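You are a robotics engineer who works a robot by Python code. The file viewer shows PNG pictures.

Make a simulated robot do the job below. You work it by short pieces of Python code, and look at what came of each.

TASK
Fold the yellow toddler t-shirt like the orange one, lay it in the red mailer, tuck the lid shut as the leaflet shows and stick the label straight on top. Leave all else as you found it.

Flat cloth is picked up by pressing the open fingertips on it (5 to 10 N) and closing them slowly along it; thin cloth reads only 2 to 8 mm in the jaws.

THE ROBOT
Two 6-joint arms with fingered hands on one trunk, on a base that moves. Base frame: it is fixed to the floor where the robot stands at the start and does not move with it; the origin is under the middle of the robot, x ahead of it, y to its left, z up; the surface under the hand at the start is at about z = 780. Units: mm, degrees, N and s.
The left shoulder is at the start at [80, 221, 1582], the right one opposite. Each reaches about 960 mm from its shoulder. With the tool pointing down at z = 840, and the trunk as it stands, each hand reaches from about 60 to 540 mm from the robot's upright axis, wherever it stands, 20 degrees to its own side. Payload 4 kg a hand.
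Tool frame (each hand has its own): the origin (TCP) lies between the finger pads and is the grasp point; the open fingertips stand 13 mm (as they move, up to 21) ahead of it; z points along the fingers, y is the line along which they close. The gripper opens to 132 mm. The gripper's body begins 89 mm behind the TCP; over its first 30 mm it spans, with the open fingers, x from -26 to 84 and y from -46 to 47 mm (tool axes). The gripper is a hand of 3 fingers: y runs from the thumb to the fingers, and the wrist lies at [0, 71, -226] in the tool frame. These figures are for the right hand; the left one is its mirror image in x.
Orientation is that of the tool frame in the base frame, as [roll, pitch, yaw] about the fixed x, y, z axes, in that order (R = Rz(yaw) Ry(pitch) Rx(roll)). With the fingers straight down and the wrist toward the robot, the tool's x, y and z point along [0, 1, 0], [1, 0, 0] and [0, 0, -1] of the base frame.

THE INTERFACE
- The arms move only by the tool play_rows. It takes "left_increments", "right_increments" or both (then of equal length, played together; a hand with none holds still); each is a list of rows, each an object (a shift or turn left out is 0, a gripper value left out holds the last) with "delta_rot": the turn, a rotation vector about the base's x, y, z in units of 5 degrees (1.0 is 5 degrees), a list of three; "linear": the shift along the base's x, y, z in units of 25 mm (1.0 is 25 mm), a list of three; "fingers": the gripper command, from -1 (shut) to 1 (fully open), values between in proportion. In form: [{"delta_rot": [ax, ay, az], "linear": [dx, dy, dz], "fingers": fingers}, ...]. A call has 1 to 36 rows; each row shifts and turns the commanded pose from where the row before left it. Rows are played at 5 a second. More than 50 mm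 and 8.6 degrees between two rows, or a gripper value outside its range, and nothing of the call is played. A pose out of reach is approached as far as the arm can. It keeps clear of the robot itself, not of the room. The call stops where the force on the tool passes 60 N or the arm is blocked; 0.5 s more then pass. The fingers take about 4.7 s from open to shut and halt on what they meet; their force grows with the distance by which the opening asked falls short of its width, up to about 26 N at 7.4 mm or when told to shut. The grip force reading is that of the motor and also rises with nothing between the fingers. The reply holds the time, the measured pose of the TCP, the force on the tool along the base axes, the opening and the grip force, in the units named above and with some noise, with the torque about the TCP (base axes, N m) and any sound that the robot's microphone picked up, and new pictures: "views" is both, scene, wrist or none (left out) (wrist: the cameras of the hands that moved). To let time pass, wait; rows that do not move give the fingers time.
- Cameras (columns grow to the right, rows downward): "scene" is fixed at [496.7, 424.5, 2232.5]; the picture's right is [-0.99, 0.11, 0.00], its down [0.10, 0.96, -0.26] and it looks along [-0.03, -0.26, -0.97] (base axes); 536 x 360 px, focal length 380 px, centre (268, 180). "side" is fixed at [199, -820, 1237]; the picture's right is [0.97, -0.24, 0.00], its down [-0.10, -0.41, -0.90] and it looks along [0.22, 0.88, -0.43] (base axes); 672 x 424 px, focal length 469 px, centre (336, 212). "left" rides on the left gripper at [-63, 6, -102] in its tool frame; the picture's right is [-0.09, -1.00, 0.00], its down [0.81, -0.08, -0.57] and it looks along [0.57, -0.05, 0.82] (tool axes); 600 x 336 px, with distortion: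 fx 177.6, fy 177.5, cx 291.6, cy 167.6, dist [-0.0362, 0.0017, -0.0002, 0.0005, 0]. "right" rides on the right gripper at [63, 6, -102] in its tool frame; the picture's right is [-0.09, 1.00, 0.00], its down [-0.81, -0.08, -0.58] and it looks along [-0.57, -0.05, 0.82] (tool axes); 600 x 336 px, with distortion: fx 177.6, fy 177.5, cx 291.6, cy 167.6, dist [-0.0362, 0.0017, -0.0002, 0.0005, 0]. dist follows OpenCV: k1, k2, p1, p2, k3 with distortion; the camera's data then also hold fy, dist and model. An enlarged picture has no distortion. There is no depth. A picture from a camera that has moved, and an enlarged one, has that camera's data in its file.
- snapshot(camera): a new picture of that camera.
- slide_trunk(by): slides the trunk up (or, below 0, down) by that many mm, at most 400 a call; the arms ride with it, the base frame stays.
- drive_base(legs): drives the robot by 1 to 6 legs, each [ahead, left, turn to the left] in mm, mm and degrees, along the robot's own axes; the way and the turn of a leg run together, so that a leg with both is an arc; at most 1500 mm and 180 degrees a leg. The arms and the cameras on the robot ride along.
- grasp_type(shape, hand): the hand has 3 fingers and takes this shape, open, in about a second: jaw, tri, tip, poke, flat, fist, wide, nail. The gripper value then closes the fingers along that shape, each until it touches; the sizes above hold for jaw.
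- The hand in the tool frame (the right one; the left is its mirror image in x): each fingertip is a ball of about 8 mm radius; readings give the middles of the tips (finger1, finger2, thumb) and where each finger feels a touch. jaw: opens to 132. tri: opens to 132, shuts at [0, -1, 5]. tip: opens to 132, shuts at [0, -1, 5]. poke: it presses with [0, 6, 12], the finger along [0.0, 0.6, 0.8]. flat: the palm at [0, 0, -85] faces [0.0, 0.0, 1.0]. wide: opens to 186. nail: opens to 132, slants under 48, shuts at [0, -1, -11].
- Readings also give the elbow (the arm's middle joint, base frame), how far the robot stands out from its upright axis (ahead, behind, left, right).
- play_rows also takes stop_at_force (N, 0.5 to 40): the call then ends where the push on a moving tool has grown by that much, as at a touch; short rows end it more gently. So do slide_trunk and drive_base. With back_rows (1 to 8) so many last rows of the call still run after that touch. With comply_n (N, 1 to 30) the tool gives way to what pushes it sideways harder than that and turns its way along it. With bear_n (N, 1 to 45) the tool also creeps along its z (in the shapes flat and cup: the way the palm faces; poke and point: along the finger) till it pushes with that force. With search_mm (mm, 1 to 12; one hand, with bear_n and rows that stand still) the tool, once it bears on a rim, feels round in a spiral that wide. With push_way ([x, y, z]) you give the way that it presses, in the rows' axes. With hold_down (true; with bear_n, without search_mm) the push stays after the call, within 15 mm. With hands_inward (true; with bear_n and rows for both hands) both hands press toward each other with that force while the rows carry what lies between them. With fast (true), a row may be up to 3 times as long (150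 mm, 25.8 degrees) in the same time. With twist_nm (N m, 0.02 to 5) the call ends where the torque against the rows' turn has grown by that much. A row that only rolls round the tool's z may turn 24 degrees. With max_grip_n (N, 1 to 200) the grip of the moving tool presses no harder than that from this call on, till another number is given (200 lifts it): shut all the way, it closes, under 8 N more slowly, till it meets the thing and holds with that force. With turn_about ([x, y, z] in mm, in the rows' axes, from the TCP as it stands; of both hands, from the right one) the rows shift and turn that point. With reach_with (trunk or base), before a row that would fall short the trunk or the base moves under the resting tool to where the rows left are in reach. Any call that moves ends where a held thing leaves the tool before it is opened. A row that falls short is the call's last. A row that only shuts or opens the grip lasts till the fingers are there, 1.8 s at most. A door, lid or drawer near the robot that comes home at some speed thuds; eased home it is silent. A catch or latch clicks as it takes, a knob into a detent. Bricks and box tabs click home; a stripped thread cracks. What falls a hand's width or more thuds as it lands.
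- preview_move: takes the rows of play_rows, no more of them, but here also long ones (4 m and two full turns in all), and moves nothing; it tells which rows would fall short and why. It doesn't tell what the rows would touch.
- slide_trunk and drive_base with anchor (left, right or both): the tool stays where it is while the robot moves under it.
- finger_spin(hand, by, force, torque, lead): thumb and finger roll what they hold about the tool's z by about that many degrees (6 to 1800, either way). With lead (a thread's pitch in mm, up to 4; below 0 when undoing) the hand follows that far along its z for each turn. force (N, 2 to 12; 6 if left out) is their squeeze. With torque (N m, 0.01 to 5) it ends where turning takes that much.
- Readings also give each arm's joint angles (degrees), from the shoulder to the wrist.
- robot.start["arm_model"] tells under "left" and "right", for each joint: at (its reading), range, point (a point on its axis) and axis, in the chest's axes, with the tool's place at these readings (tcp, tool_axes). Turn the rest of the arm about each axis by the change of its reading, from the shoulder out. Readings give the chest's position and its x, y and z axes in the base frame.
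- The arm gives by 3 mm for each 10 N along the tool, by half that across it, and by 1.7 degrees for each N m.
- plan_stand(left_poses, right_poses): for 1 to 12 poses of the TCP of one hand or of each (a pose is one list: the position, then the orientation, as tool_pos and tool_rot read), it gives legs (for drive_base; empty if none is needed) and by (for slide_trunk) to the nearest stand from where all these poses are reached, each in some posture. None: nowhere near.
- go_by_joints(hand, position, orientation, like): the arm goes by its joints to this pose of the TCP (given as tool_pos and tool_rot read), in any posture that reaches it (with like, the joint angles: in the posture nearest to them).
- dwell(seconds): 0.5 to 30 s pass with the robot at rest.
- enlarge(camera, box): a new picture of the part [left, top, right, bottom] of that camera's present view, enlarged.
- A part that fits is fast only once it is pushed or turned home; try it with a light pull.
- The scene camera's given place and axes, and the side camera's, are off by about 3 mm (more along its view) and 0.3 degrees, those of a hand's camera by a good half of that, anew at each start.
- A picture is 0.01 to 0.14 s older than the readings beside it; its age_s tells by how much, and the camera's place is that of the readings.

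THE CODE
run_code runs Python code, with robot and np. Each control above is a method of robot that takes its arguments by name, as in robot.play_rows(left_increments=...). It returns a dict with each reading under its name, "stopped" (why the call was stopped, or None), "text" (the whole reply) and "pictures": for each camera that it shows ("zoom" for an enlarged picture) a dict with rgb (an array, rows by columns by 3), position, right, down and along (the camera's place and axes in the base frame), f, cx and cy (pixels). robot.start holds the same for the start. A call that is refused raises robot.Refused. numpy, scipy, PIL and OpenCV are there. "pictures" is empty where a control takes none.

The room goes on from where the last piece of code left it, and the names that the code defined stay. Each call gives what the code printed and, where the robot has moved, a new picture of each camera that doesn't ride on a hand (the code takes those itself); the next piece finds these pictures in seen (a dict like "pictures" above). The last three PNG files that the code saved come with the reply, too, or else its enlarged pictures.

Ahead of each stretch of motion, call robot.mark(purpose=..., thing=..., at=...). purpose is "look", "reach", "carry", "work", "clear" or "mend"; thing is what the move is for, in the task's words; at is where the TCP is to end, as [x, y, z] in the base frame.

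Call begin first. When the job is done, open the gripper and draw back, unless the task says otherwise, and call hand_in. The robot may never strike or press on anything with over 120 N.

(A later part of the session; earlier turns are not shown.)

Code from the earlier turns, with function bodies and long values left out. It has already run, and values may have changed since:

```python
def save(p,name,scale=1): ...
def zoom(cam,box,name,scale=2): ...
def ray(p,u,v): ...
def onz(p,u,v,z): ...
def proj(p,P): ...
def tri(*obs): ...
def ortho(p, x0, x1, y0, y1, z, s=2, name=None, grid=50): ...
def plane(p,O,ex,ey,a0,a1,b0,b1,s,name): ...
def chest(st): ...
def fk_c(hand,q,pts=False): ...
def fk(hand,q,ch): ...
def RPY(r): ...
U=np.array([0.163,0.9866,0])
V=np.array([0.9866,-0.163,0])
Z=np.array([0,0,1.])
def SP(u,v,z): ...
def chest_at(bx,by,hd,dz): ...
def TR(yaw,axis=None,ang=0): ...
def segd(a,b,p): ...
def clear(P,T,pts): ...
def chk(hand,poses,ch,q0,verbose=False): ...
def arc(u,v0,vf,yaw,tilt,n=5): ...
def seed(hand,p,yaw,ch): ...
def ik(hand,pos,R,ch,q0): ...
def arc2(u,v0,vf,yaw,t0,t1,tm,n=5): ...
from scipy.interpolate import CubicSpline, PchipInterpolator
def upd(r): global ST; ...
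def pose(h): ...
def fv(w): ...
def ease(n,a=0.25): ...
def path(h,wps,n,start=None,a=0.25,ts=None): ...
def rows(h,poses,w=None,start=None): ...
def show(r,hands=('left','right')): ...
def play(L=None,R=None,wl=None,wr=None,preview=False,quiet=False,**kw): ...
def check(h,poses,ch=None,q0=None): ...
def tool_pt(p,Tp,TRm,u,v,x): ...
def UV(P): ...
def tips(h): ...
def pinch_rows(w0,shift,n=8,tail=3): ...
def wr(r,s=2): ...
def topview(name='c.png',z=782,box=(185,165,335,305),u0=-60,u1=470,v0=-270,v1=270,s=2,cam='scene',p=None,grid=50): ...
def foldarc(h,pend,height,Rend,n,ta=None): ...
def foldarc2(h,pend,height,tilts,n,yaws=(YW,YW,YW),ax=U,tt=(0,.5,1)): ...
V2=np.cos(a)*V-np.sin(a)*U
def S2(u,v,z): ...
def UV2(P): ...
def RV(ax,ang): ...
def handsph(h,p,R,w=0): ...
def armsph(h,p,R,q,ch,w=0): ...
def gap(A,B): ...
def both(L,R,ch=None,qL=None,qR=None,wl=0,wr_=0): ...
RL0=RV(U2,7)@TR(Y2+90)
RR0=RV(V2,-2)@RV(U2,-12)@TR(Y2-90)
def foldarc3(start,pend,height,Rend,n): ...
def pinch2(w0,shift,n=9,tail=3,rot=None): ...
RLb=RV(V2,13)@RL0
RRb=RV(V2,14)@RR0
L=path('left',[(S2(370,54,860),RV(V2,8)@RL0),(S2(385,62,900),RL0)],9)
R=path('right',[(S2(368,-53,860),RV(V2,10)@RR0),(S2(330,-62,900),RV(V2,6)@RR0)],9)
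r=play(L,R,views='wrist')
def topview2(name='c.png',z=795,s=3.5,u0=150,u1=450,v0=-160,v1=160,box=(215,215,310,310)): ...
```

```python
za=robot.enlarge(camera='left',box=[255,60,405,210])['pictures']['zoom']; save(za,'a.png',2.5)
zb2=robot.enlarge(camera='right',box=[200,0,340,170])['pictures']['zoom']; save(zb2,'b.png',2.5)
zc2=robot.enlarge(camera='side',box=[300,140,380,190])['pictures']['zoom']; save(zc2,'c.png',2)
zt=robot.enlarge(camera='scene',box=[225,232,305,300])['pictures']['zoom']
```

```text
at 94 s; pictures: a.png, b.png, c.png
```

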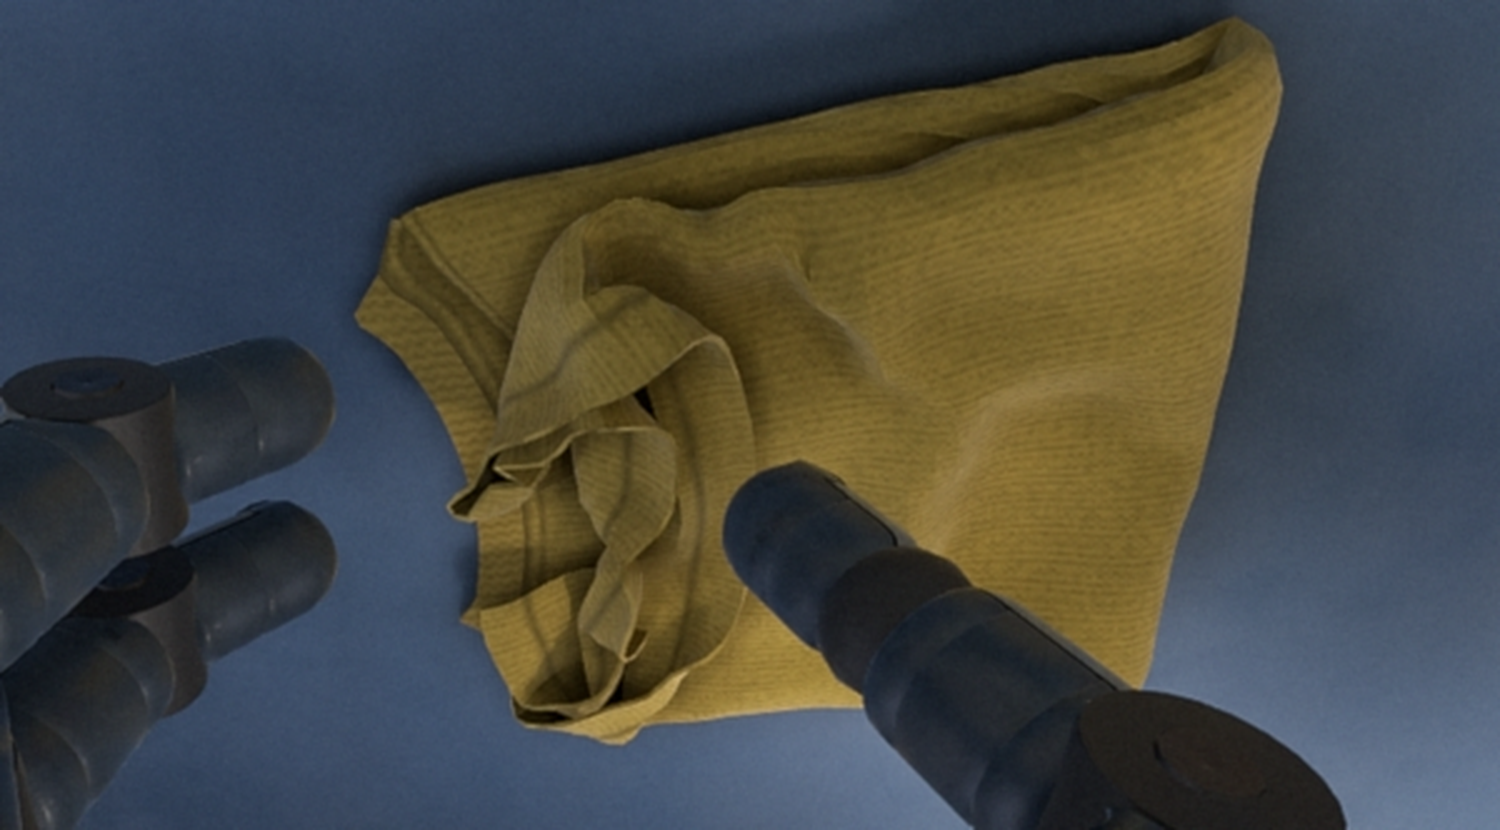

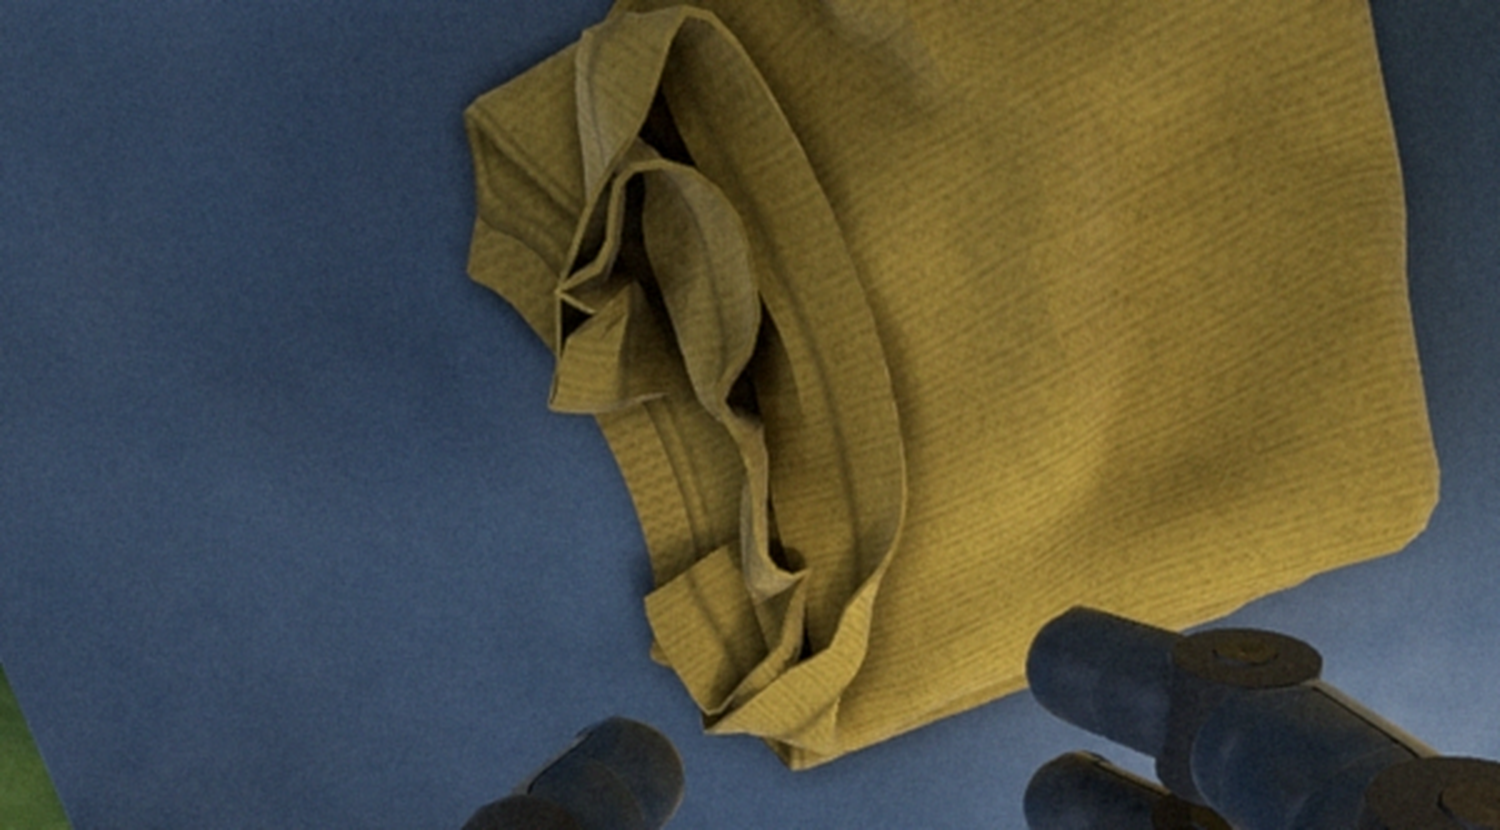

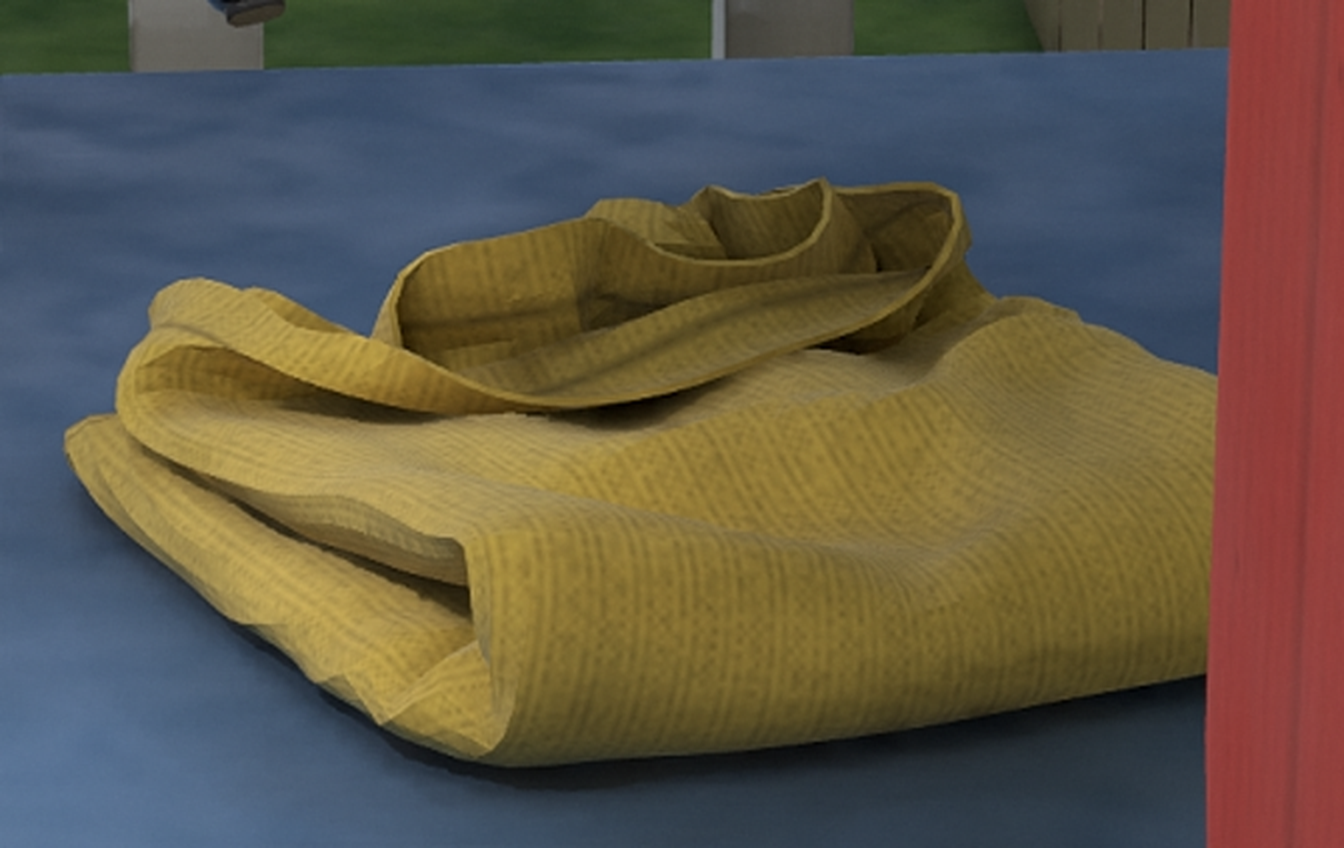

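```python
def T3(*o):
    X,e=tri(*[(p,u/s,v/s) for p,u,v,s in o]); return UV(X),e
print('far apex',T3((za,715,338,2.5),(zb2,690,10,2.5),(zc2,945,190,2)))
print('near corner',T3((za,520,722,2.5),(zb2,706,730,2.5)))
print('far flap tip',T3((za,450,512,2.5),(zb2,551,408,2.5)))
print('near flap tip',T3((za,478,610,2.5),(zb2,646,598,2.5)))
print('far collar tip',T3((za,356,318,2.5),(zb2,468,273,2.5)))
print('far shoulder',T3((za,393,221,2.5),(zb2,466,110,2.5)))
print('near collar tip',T3((za,461,620,2.5),(zb2,651,657,2.5)))
print('near shoulder',T3((za,625,743,2.5),(zb2,793,770,2.5),(zc2,66,435,2)))
# edge points: intersect right-cam rays with the side-cam curve
curve=np.array([(400,350),(470,385),(520,402),(580,407),(660,390),(760,358),(860,330),(920,280),(950,225)])/2
cc=PchipInterpolator(curve[:,0],curve[:,1])
for u,v in ((880,575),(904,470),(885,350),(835,220),(780,110)):
    best=min(((abs(proj(zc2,onz(zb2,u/2.5,v/2.5,z))[0][1]-cc(proj(zc2,onz(zb2,u/2.5,v/2.5,z))[0][0])),z) for z in np.arange(795,840,.5)))
    print(UV(onz(zb2,u/2.5,v/2.5,best[1])))
```

```text
far apex (array([356. ,  37.1, 826. ]), [3.3, 2.7, 4.5])
near corner (array([373.7, -97.5, 807.2]), [0.3, 0.3])
far flap tip (array([400.8, -20.9, 810.2]), [0.1, 0.1])
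near flap tip (array([389.9, -65.4, 795. ]), [0.2, 0.2])
far collar tip (array([428.4,  11.3, 781.8]), [0.2, 0.2])
far shoulder (array([418.9,  39.5, 790.4]), [0.9, 0.9])
near collar tip (array([394.7, -83.5, 781.3]), [0.6, 0.6])
near shoulder (array([ 344.9, -114.9,  793.8]), [8.0, 9.0, 3.8])
[327.4 -59.  808.5]
[321.7 -36.2 801. ]
[325.6 -11.7 804. ]
[335.4  11.9 807. ]
[344.5  28.1 815. ]
at 94 s; pictures: none, as the robot has not moved
```

```python
a=np.radians(-19); D=np.cos(a)*U+np.sin(a)*V; N=np.cos(a)*V-np.sin(a)*U; YD=np.degrees(np.arctan2(D[1],D[0]))+90; print(YD)
def by_thumb(pt,w,tilt,yaw=None,ax=None):
    R=RV(N if ax is None else ax,tilt)@TR(YD if yaw is None else yaw); return (np.array(pt)-R@np.array([0,-(w/2+9),4]),R)
PIN=SP(291,5,0)
L=path('left',[by_thumb(PIN+Z*880+25*D,25,10),by_thumb(PIN+Z*812,8,18)],16)
R=path('right',[(np.array([370,200,930.]),RV(U,-20)@TR(25)),(np.array([350,-20,960.]),RV(U,-28)@TR(70))],16)
QL,QR=both(L,R,wl=30,wr_=50); print(QR[-1],QL[-1])
r=play(L,R,8,30,preview=True)
```

```text
189.6186864684412
left err 0.0 lidclear 358 min [-17. -24.   0.  85.  21. -97.  79.] max [ 17. -10.   0. 103.  37. -58. 116.] maxstep 4.0
right err 0.0 lidclear 87 min [-70. -47.   0.  89.   1. -92. -15.] max [ 25.  -7.   0. 125.  25. -38. 145.] maxstep 22.0
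gap (52, 0, 1) 0
[ 24.5 -46.1   0.  125.    1.5 -92.2 -15.4] [-16.7 -15.7   0.   85.2  21.1 -58.2 115.9]
right hand would fall short: row 15, 16 (row 15: the arm would meet the robot's body; short by 14.0 mm and 3.0 degrees; the last pose is in reach with the trunk moved by -800.0 mm; with reach_with the robot looks for a place from which the rows are in reach)
left fingertips at the last pose, as now bent (base frame): [[526.0, 389.0, 824.0], [503.0, 385.0, 824.0], [525.0, 324.0, 805.0]]
right fingertips at the last pose, as now bent (base frame): [[383.0, -19.0, 972.0], [376.0, -42.0, 970.0], [324.0, -9.0, 941.0]]
at 94 s; pictures: scene, side
```

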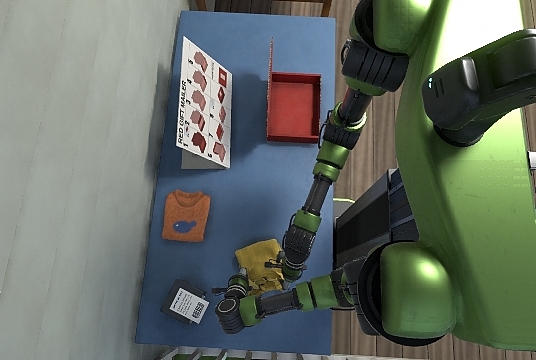

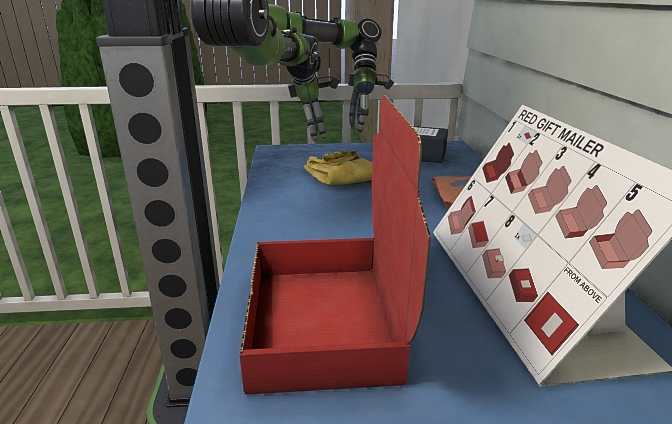

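```python
R=path('right',[(np.array([420,220,925.]),RV(U,-18)@TR(25)),(np.array([425,45,935.]),RV(U,-20)@TR(70))],16)
QL,QR=both(L,R,wl=30,wr_=50); print(QR[-1],QL[-1])
r=play(L,R,8,30,preview=True)
if 'fall short' not in r['text']:
    robot.mark(purpose='mend',thing='yellow t-shirt',at=[float(x) for x in L[-1][0]])
    r=play(L,R,8,30,views='wrist'); print([UV(t) for t in tips('left')])
    save(robot.enlarge(camera='left',box=[170,70,430,230])['pictures']['zoom'],'a.png',2)
    save(robot.enlarge(camera='side',box=[300,140,380,190])['pictures']['zoom'],'c.png',2)
```

```text
left err 0.0 lidclear 358 min [-17. -24.   0.  85.  21. -97.  79.] max [ 17. -10.   0. 103.  37. -58. 116.] maxstep 4.0
right err 0.0 lidclear 77 min [ -70.  -31.    0.   88.   11. -102.   24.] max [-13.  -7.   0. 115.  28. -38. 144.] maxstep 11.0
gap (49, 0, 1) 0
[ -13.2  -30.7    0.   115.3   11.4 -101.9   23.6] [-16.7 -15.7   0.   85.2  21.1 -58.2 115.9]
every row is in reach
left fingertips at the last pose, as now bent (base frame): [[526.0, 389.0, 824.0], [503.0, 385.0, 824.0], [525.0, 324.0, 805.0]]
right fingertips at the last pose, as now bent (base frame): [[460.0, 45.0, 943.0], [452.0, 23.0, 941.0], [396.0, 56.0, 920.0]]
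t 98.4 stopped: None
left [519.4, 353.7, 820.5] [162.1, 0.1, -170.3] F [-0.4, -1.2, -0.2] w 7.0 g 0.1
right [425.0, 45.1, 935.4] [160.2, -3.5, 70.4] F [-0.1, 1.2, -0.5] w 29.9 g 0.2
  > left joints allow a turn about the tool's z of: [130.0, -30.0]
  > right joints allow a turn about the tool's z of: [130.0, -210.0]
[array([316.7,   8.4, 819.9]), array([309. , -13.7, 819.5]), array([290. ,   4.4, 812.8])]
at 98 s; pictures: scene, side, a.png, c.png
```

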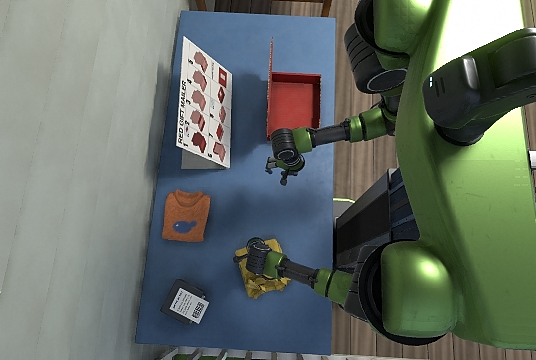

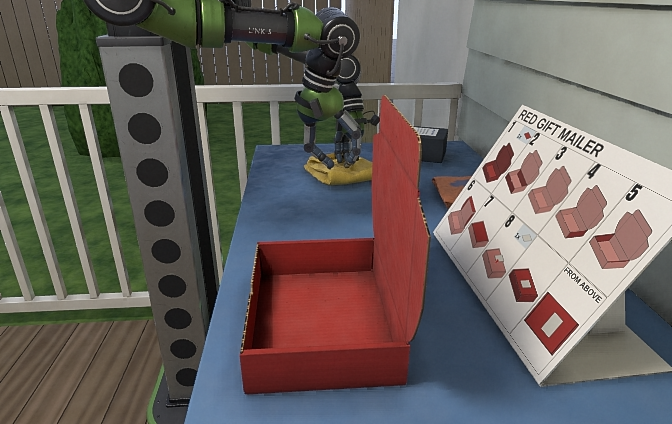

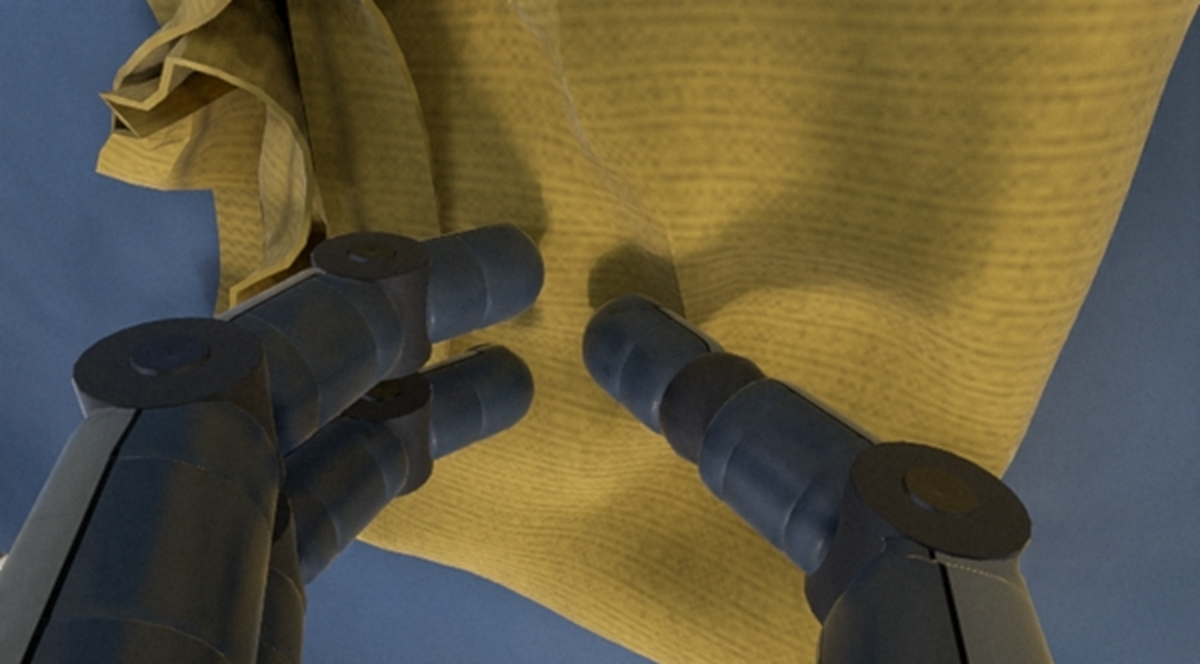

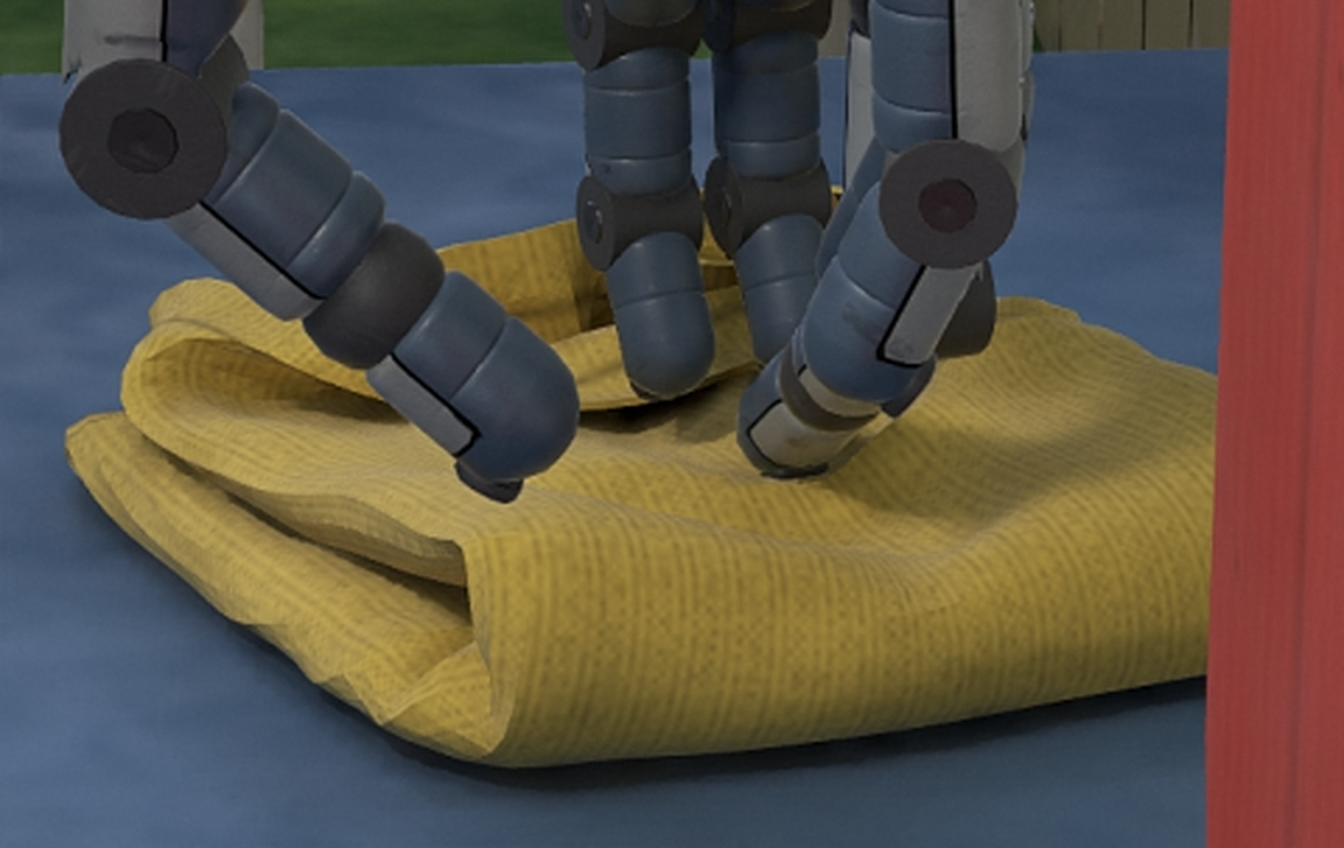

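```python
robot.mark(purpose='mend',thing='yellow t-shirt',at=[519,354,804])
r=upd(robot.play_rows(left_increments=[{'linear':[0,0,-3/25]}]*7,stop_at_force=3)); show(r,('left',)); print([UV(t) for t in tips('left')])
save(robot.enlarge(camera='left',box=[170,70,430,230])['pictures']['zoom'],'a.png',2)
save(robot.enlarge(camera='side',box=[300,140,380,190])['pictures']['zoom'],'c.png',2)
```

```text
t 100.4 stopped: stopped in row 7 (left hand): the force on the tool changed by as much as was asked; the commanded pose now lies on the row's line, as far along as the tool got
left [519.6, 353.7, 805.5] [162.2, 0.1, -170.3] F [-0.2, -1.2, 1.2] w 8.2 g 0.1
  > left joints allow a turn about the tool's z of: [310.0, -30.0]
  > stopped in row 7 (left hand): the force on the tool changed by as much as was asked; the commanded pose now lies on the row's line, as far along as the tool got
[array([316.8,   8.6, 804.9]), array([309. , -13.5, 804.5]), array([290. ,   4.7, 797.8])]
at 100 s; pictures: scene, side, a.png, c.png
```

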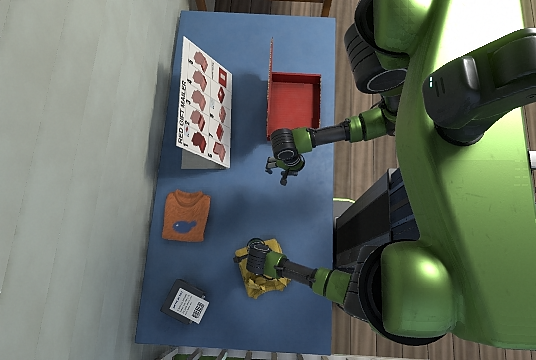

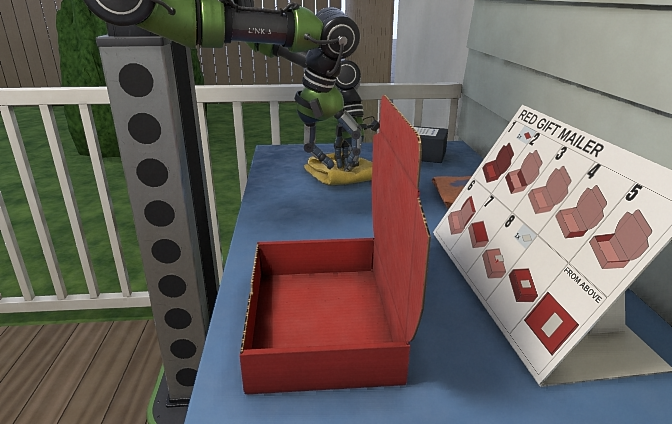

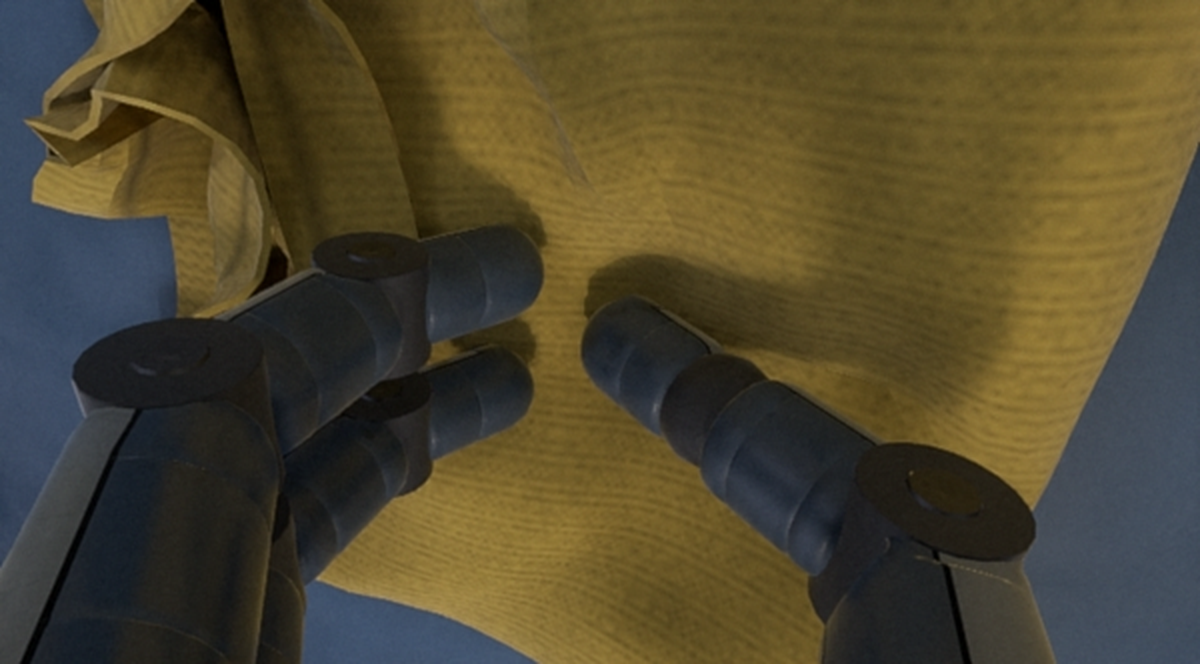

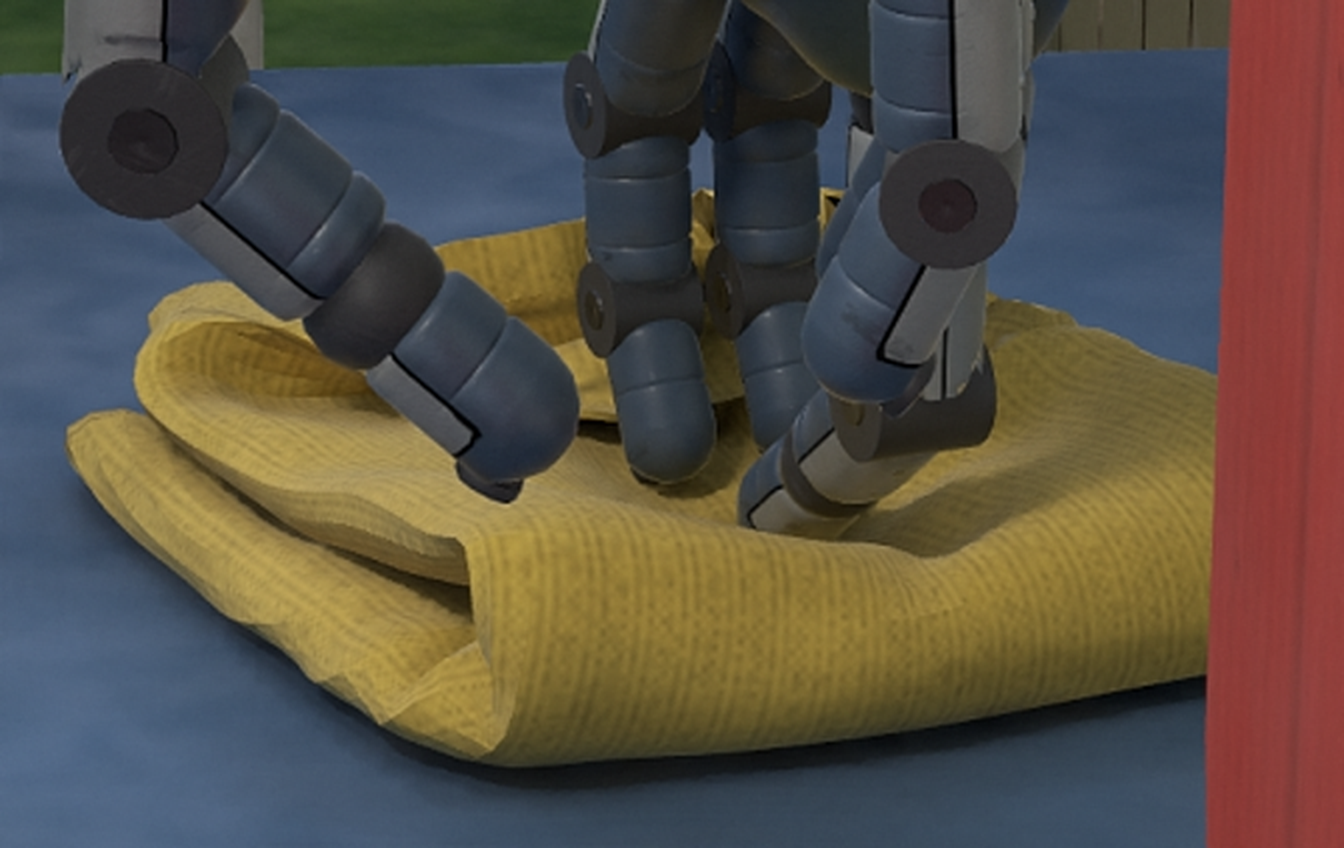

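```python
TH=tips('left')[2].copy(); TH[2]=796.6
def sweep(ws,hs):
    out=[]
    for w,h in zip(ws,hs):
        out.append(by_thumb(TH,w,np.degrees(np.arcsin((h-TH[2]+1)/(w+17)))))
    return out
ws=np.linspace(12,76,16); hs=np.interp(ws,[8,30,55,76],[804.5,806,807,805])
L=sweep(ws,hs); check('left',L)
robot.mark(purpose='mend',thing='yellow t-shirt',at=[float(x) for x in L[-1][0]])
r=play(L,None,list(np.r_[8,ws[:-2],ws[-1]])); print([UV(t) for t in tips('left')])
save(robot.enlarge(camera='left',box=[130,50,430,240])['pictures']['zoom'],'a.png',2)
save(robot.enlarge(camera='side',box=[300,140,380,190])['pictures']['zoom'],'b.png',2); topview2()
```

```text
left err 0.0 lidclear 358 min [-17. -19.   0.  81.  21. -61.  88.] max [  3. -15.   0.  84.  38. -56. 115.] maxstep 3.0
t 104.2 stopped: None
left [513.3, 388.4, 806.1] [174.2, -0.2, -170.4] F [0.2, -2.1, 2.7] w 76.3 g 10.3
right [424.9, 45.3, 935.4] [160.2, -3.5, 70.4] F [-0.1, 1.1, -0.3] w 29.9 g 0.1
  > left joints allow a turn about the tool's z of: [290.0, -40.0]
[array([379.9, -14. , 805. ]), array([372. , -36.4, 805.6]), array([286.7,   5.6, 797.1])]
at 105 s; pictures: scene, side, a.png, b.png, c.png
```

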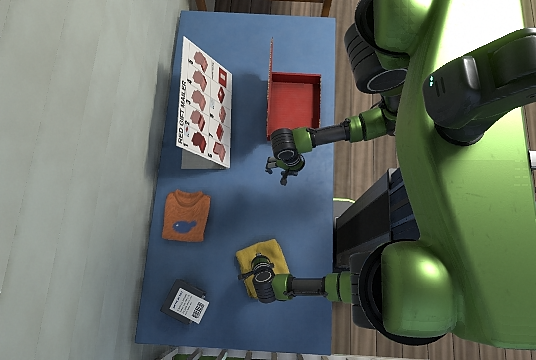

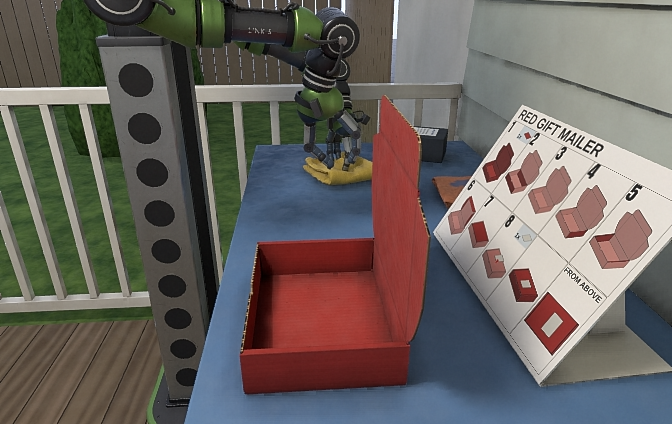

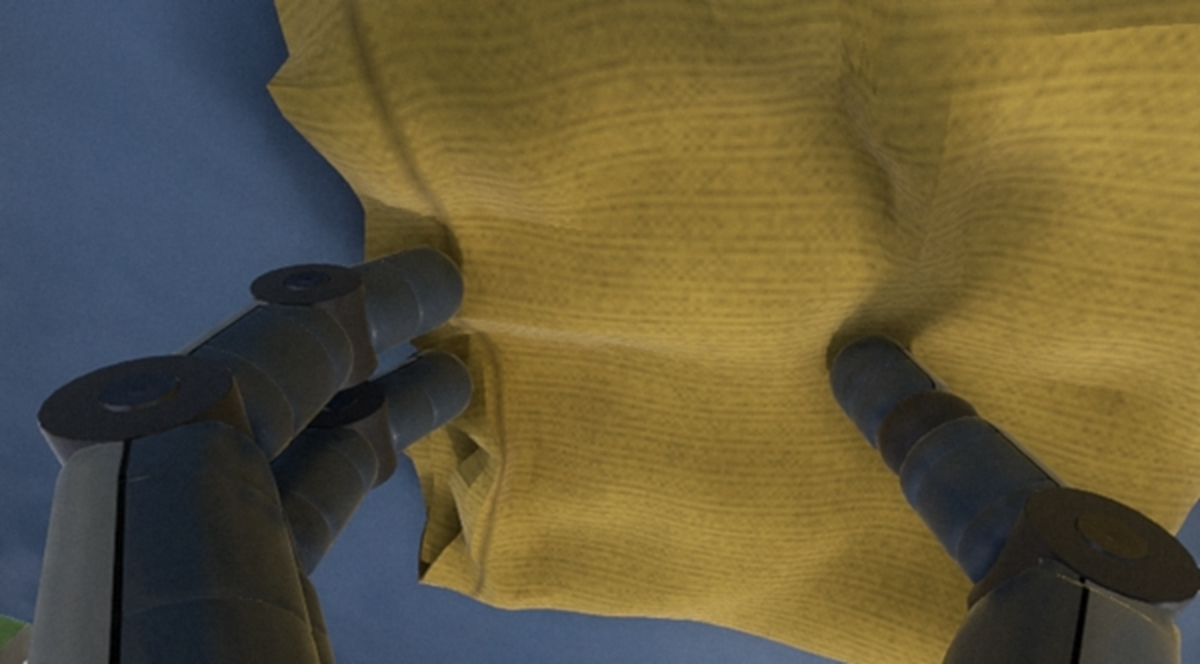

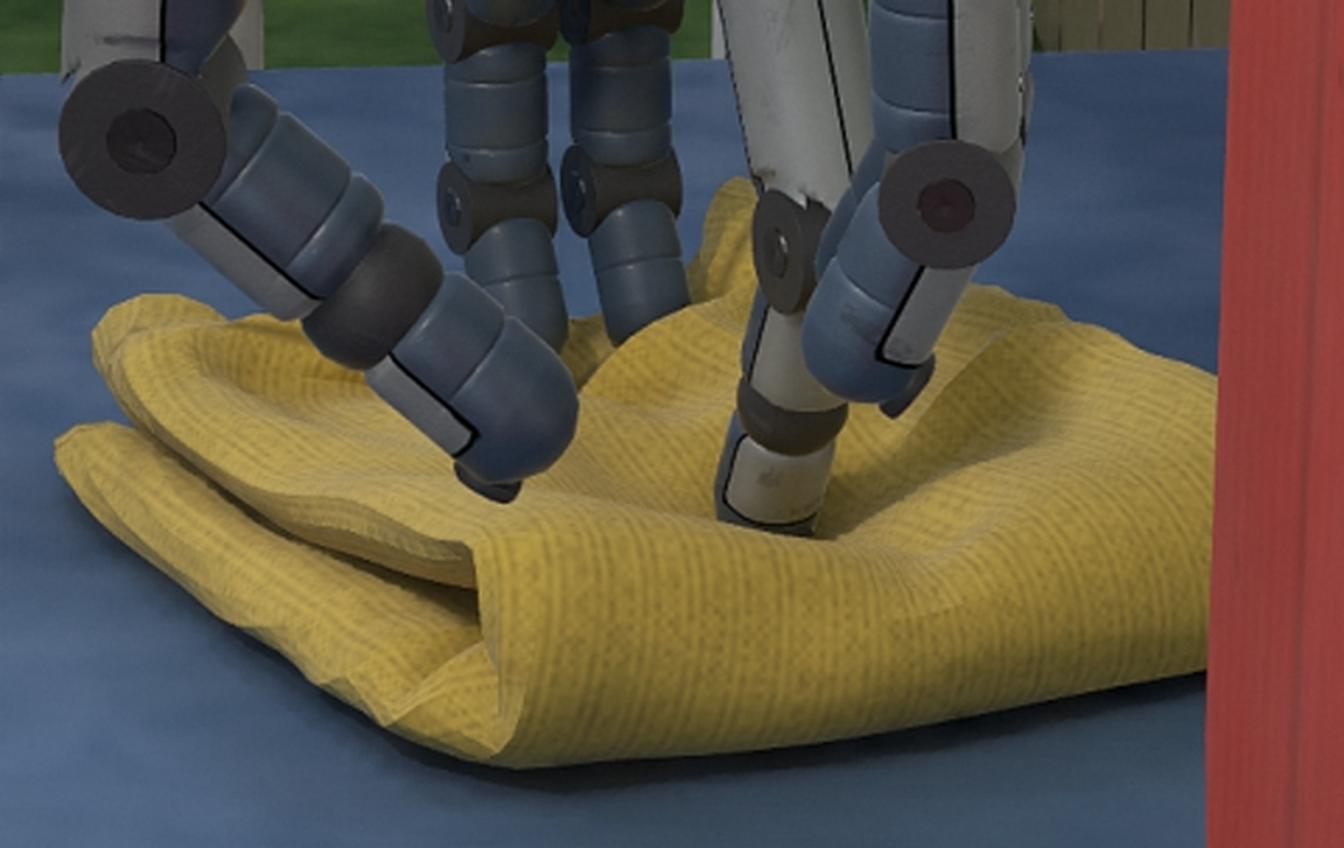

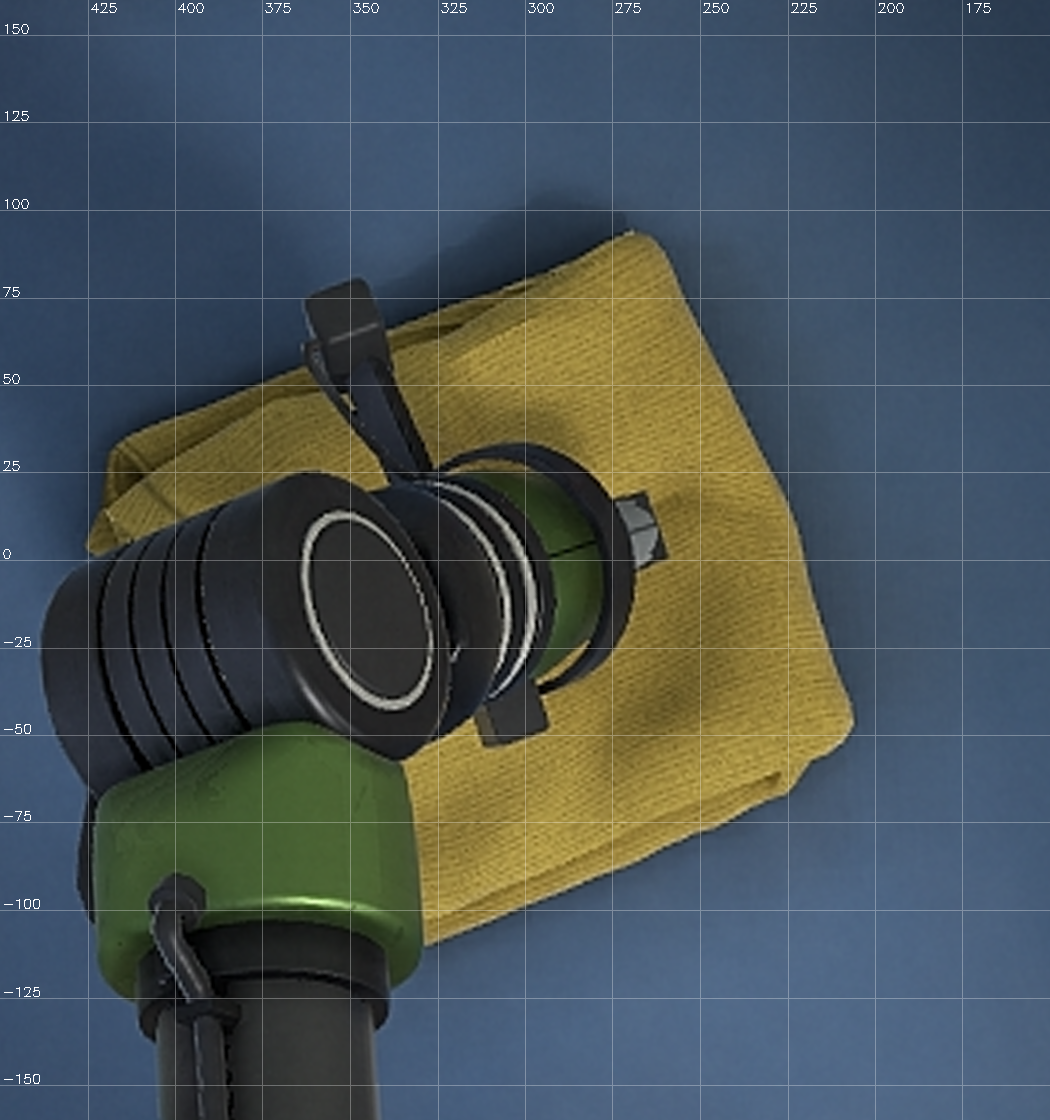

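```python
ws=np.linspace(81,104,6); hs=np.interp(ws,[76,104],[805,802])
L=sweep(ws,hs)
r=play(L,None,list(ws),quiet=True); print([UV(t) for t in tips('left')])
robot.mark(purpose='clear',thing='yellow t-shirt',at=[float(x) for x in SP(232,24,880)])
p,Rr=pose('left')
L=path('left',[(p+Z*35,Rr),(SP(225,26,885),RV(N,30)@TR(YD))],12)
check('left',L)
r=play(L,None,[104]*3+[60]*9)
save(robot.enlarge(camera='left',box=[60,30,430,260])['pictures']['zoom'],'a.png',2)
save(robot.enlarge(camera='side',box=[300,140,380,190])['pictures']['zoom'],'b.png',2); topview2()
```

```text
[array([408.1, -23.6, 801.6]), array([400.3, -46.5, 801.5]), array([283.6,   6.3, 796.8])]
left err 0.0 lidclear 252 min [-35. -23.   0.  86.   6. -73.  81.] max [ 10.  -6.   0.  98.  41. -65. 142.] maxstep 8.0
t 110.6 stopped: None
left [533.1, 276.0, 884.8] [149.9, -0.2, -170.6] F [-0.4, -1.8, -0.5] w 59.8 g 0.1
right [425.3, 44.9, 935.2] [160.2, -3.5, 70.4] F [0.0, 1.1, -0.4] w 29.9 g 0.1
  > left joints allow a turn about the tool's z of: [80.0, -20.0]
at 111 s; pictures: scene, side, a.png, b.png, c.png
```

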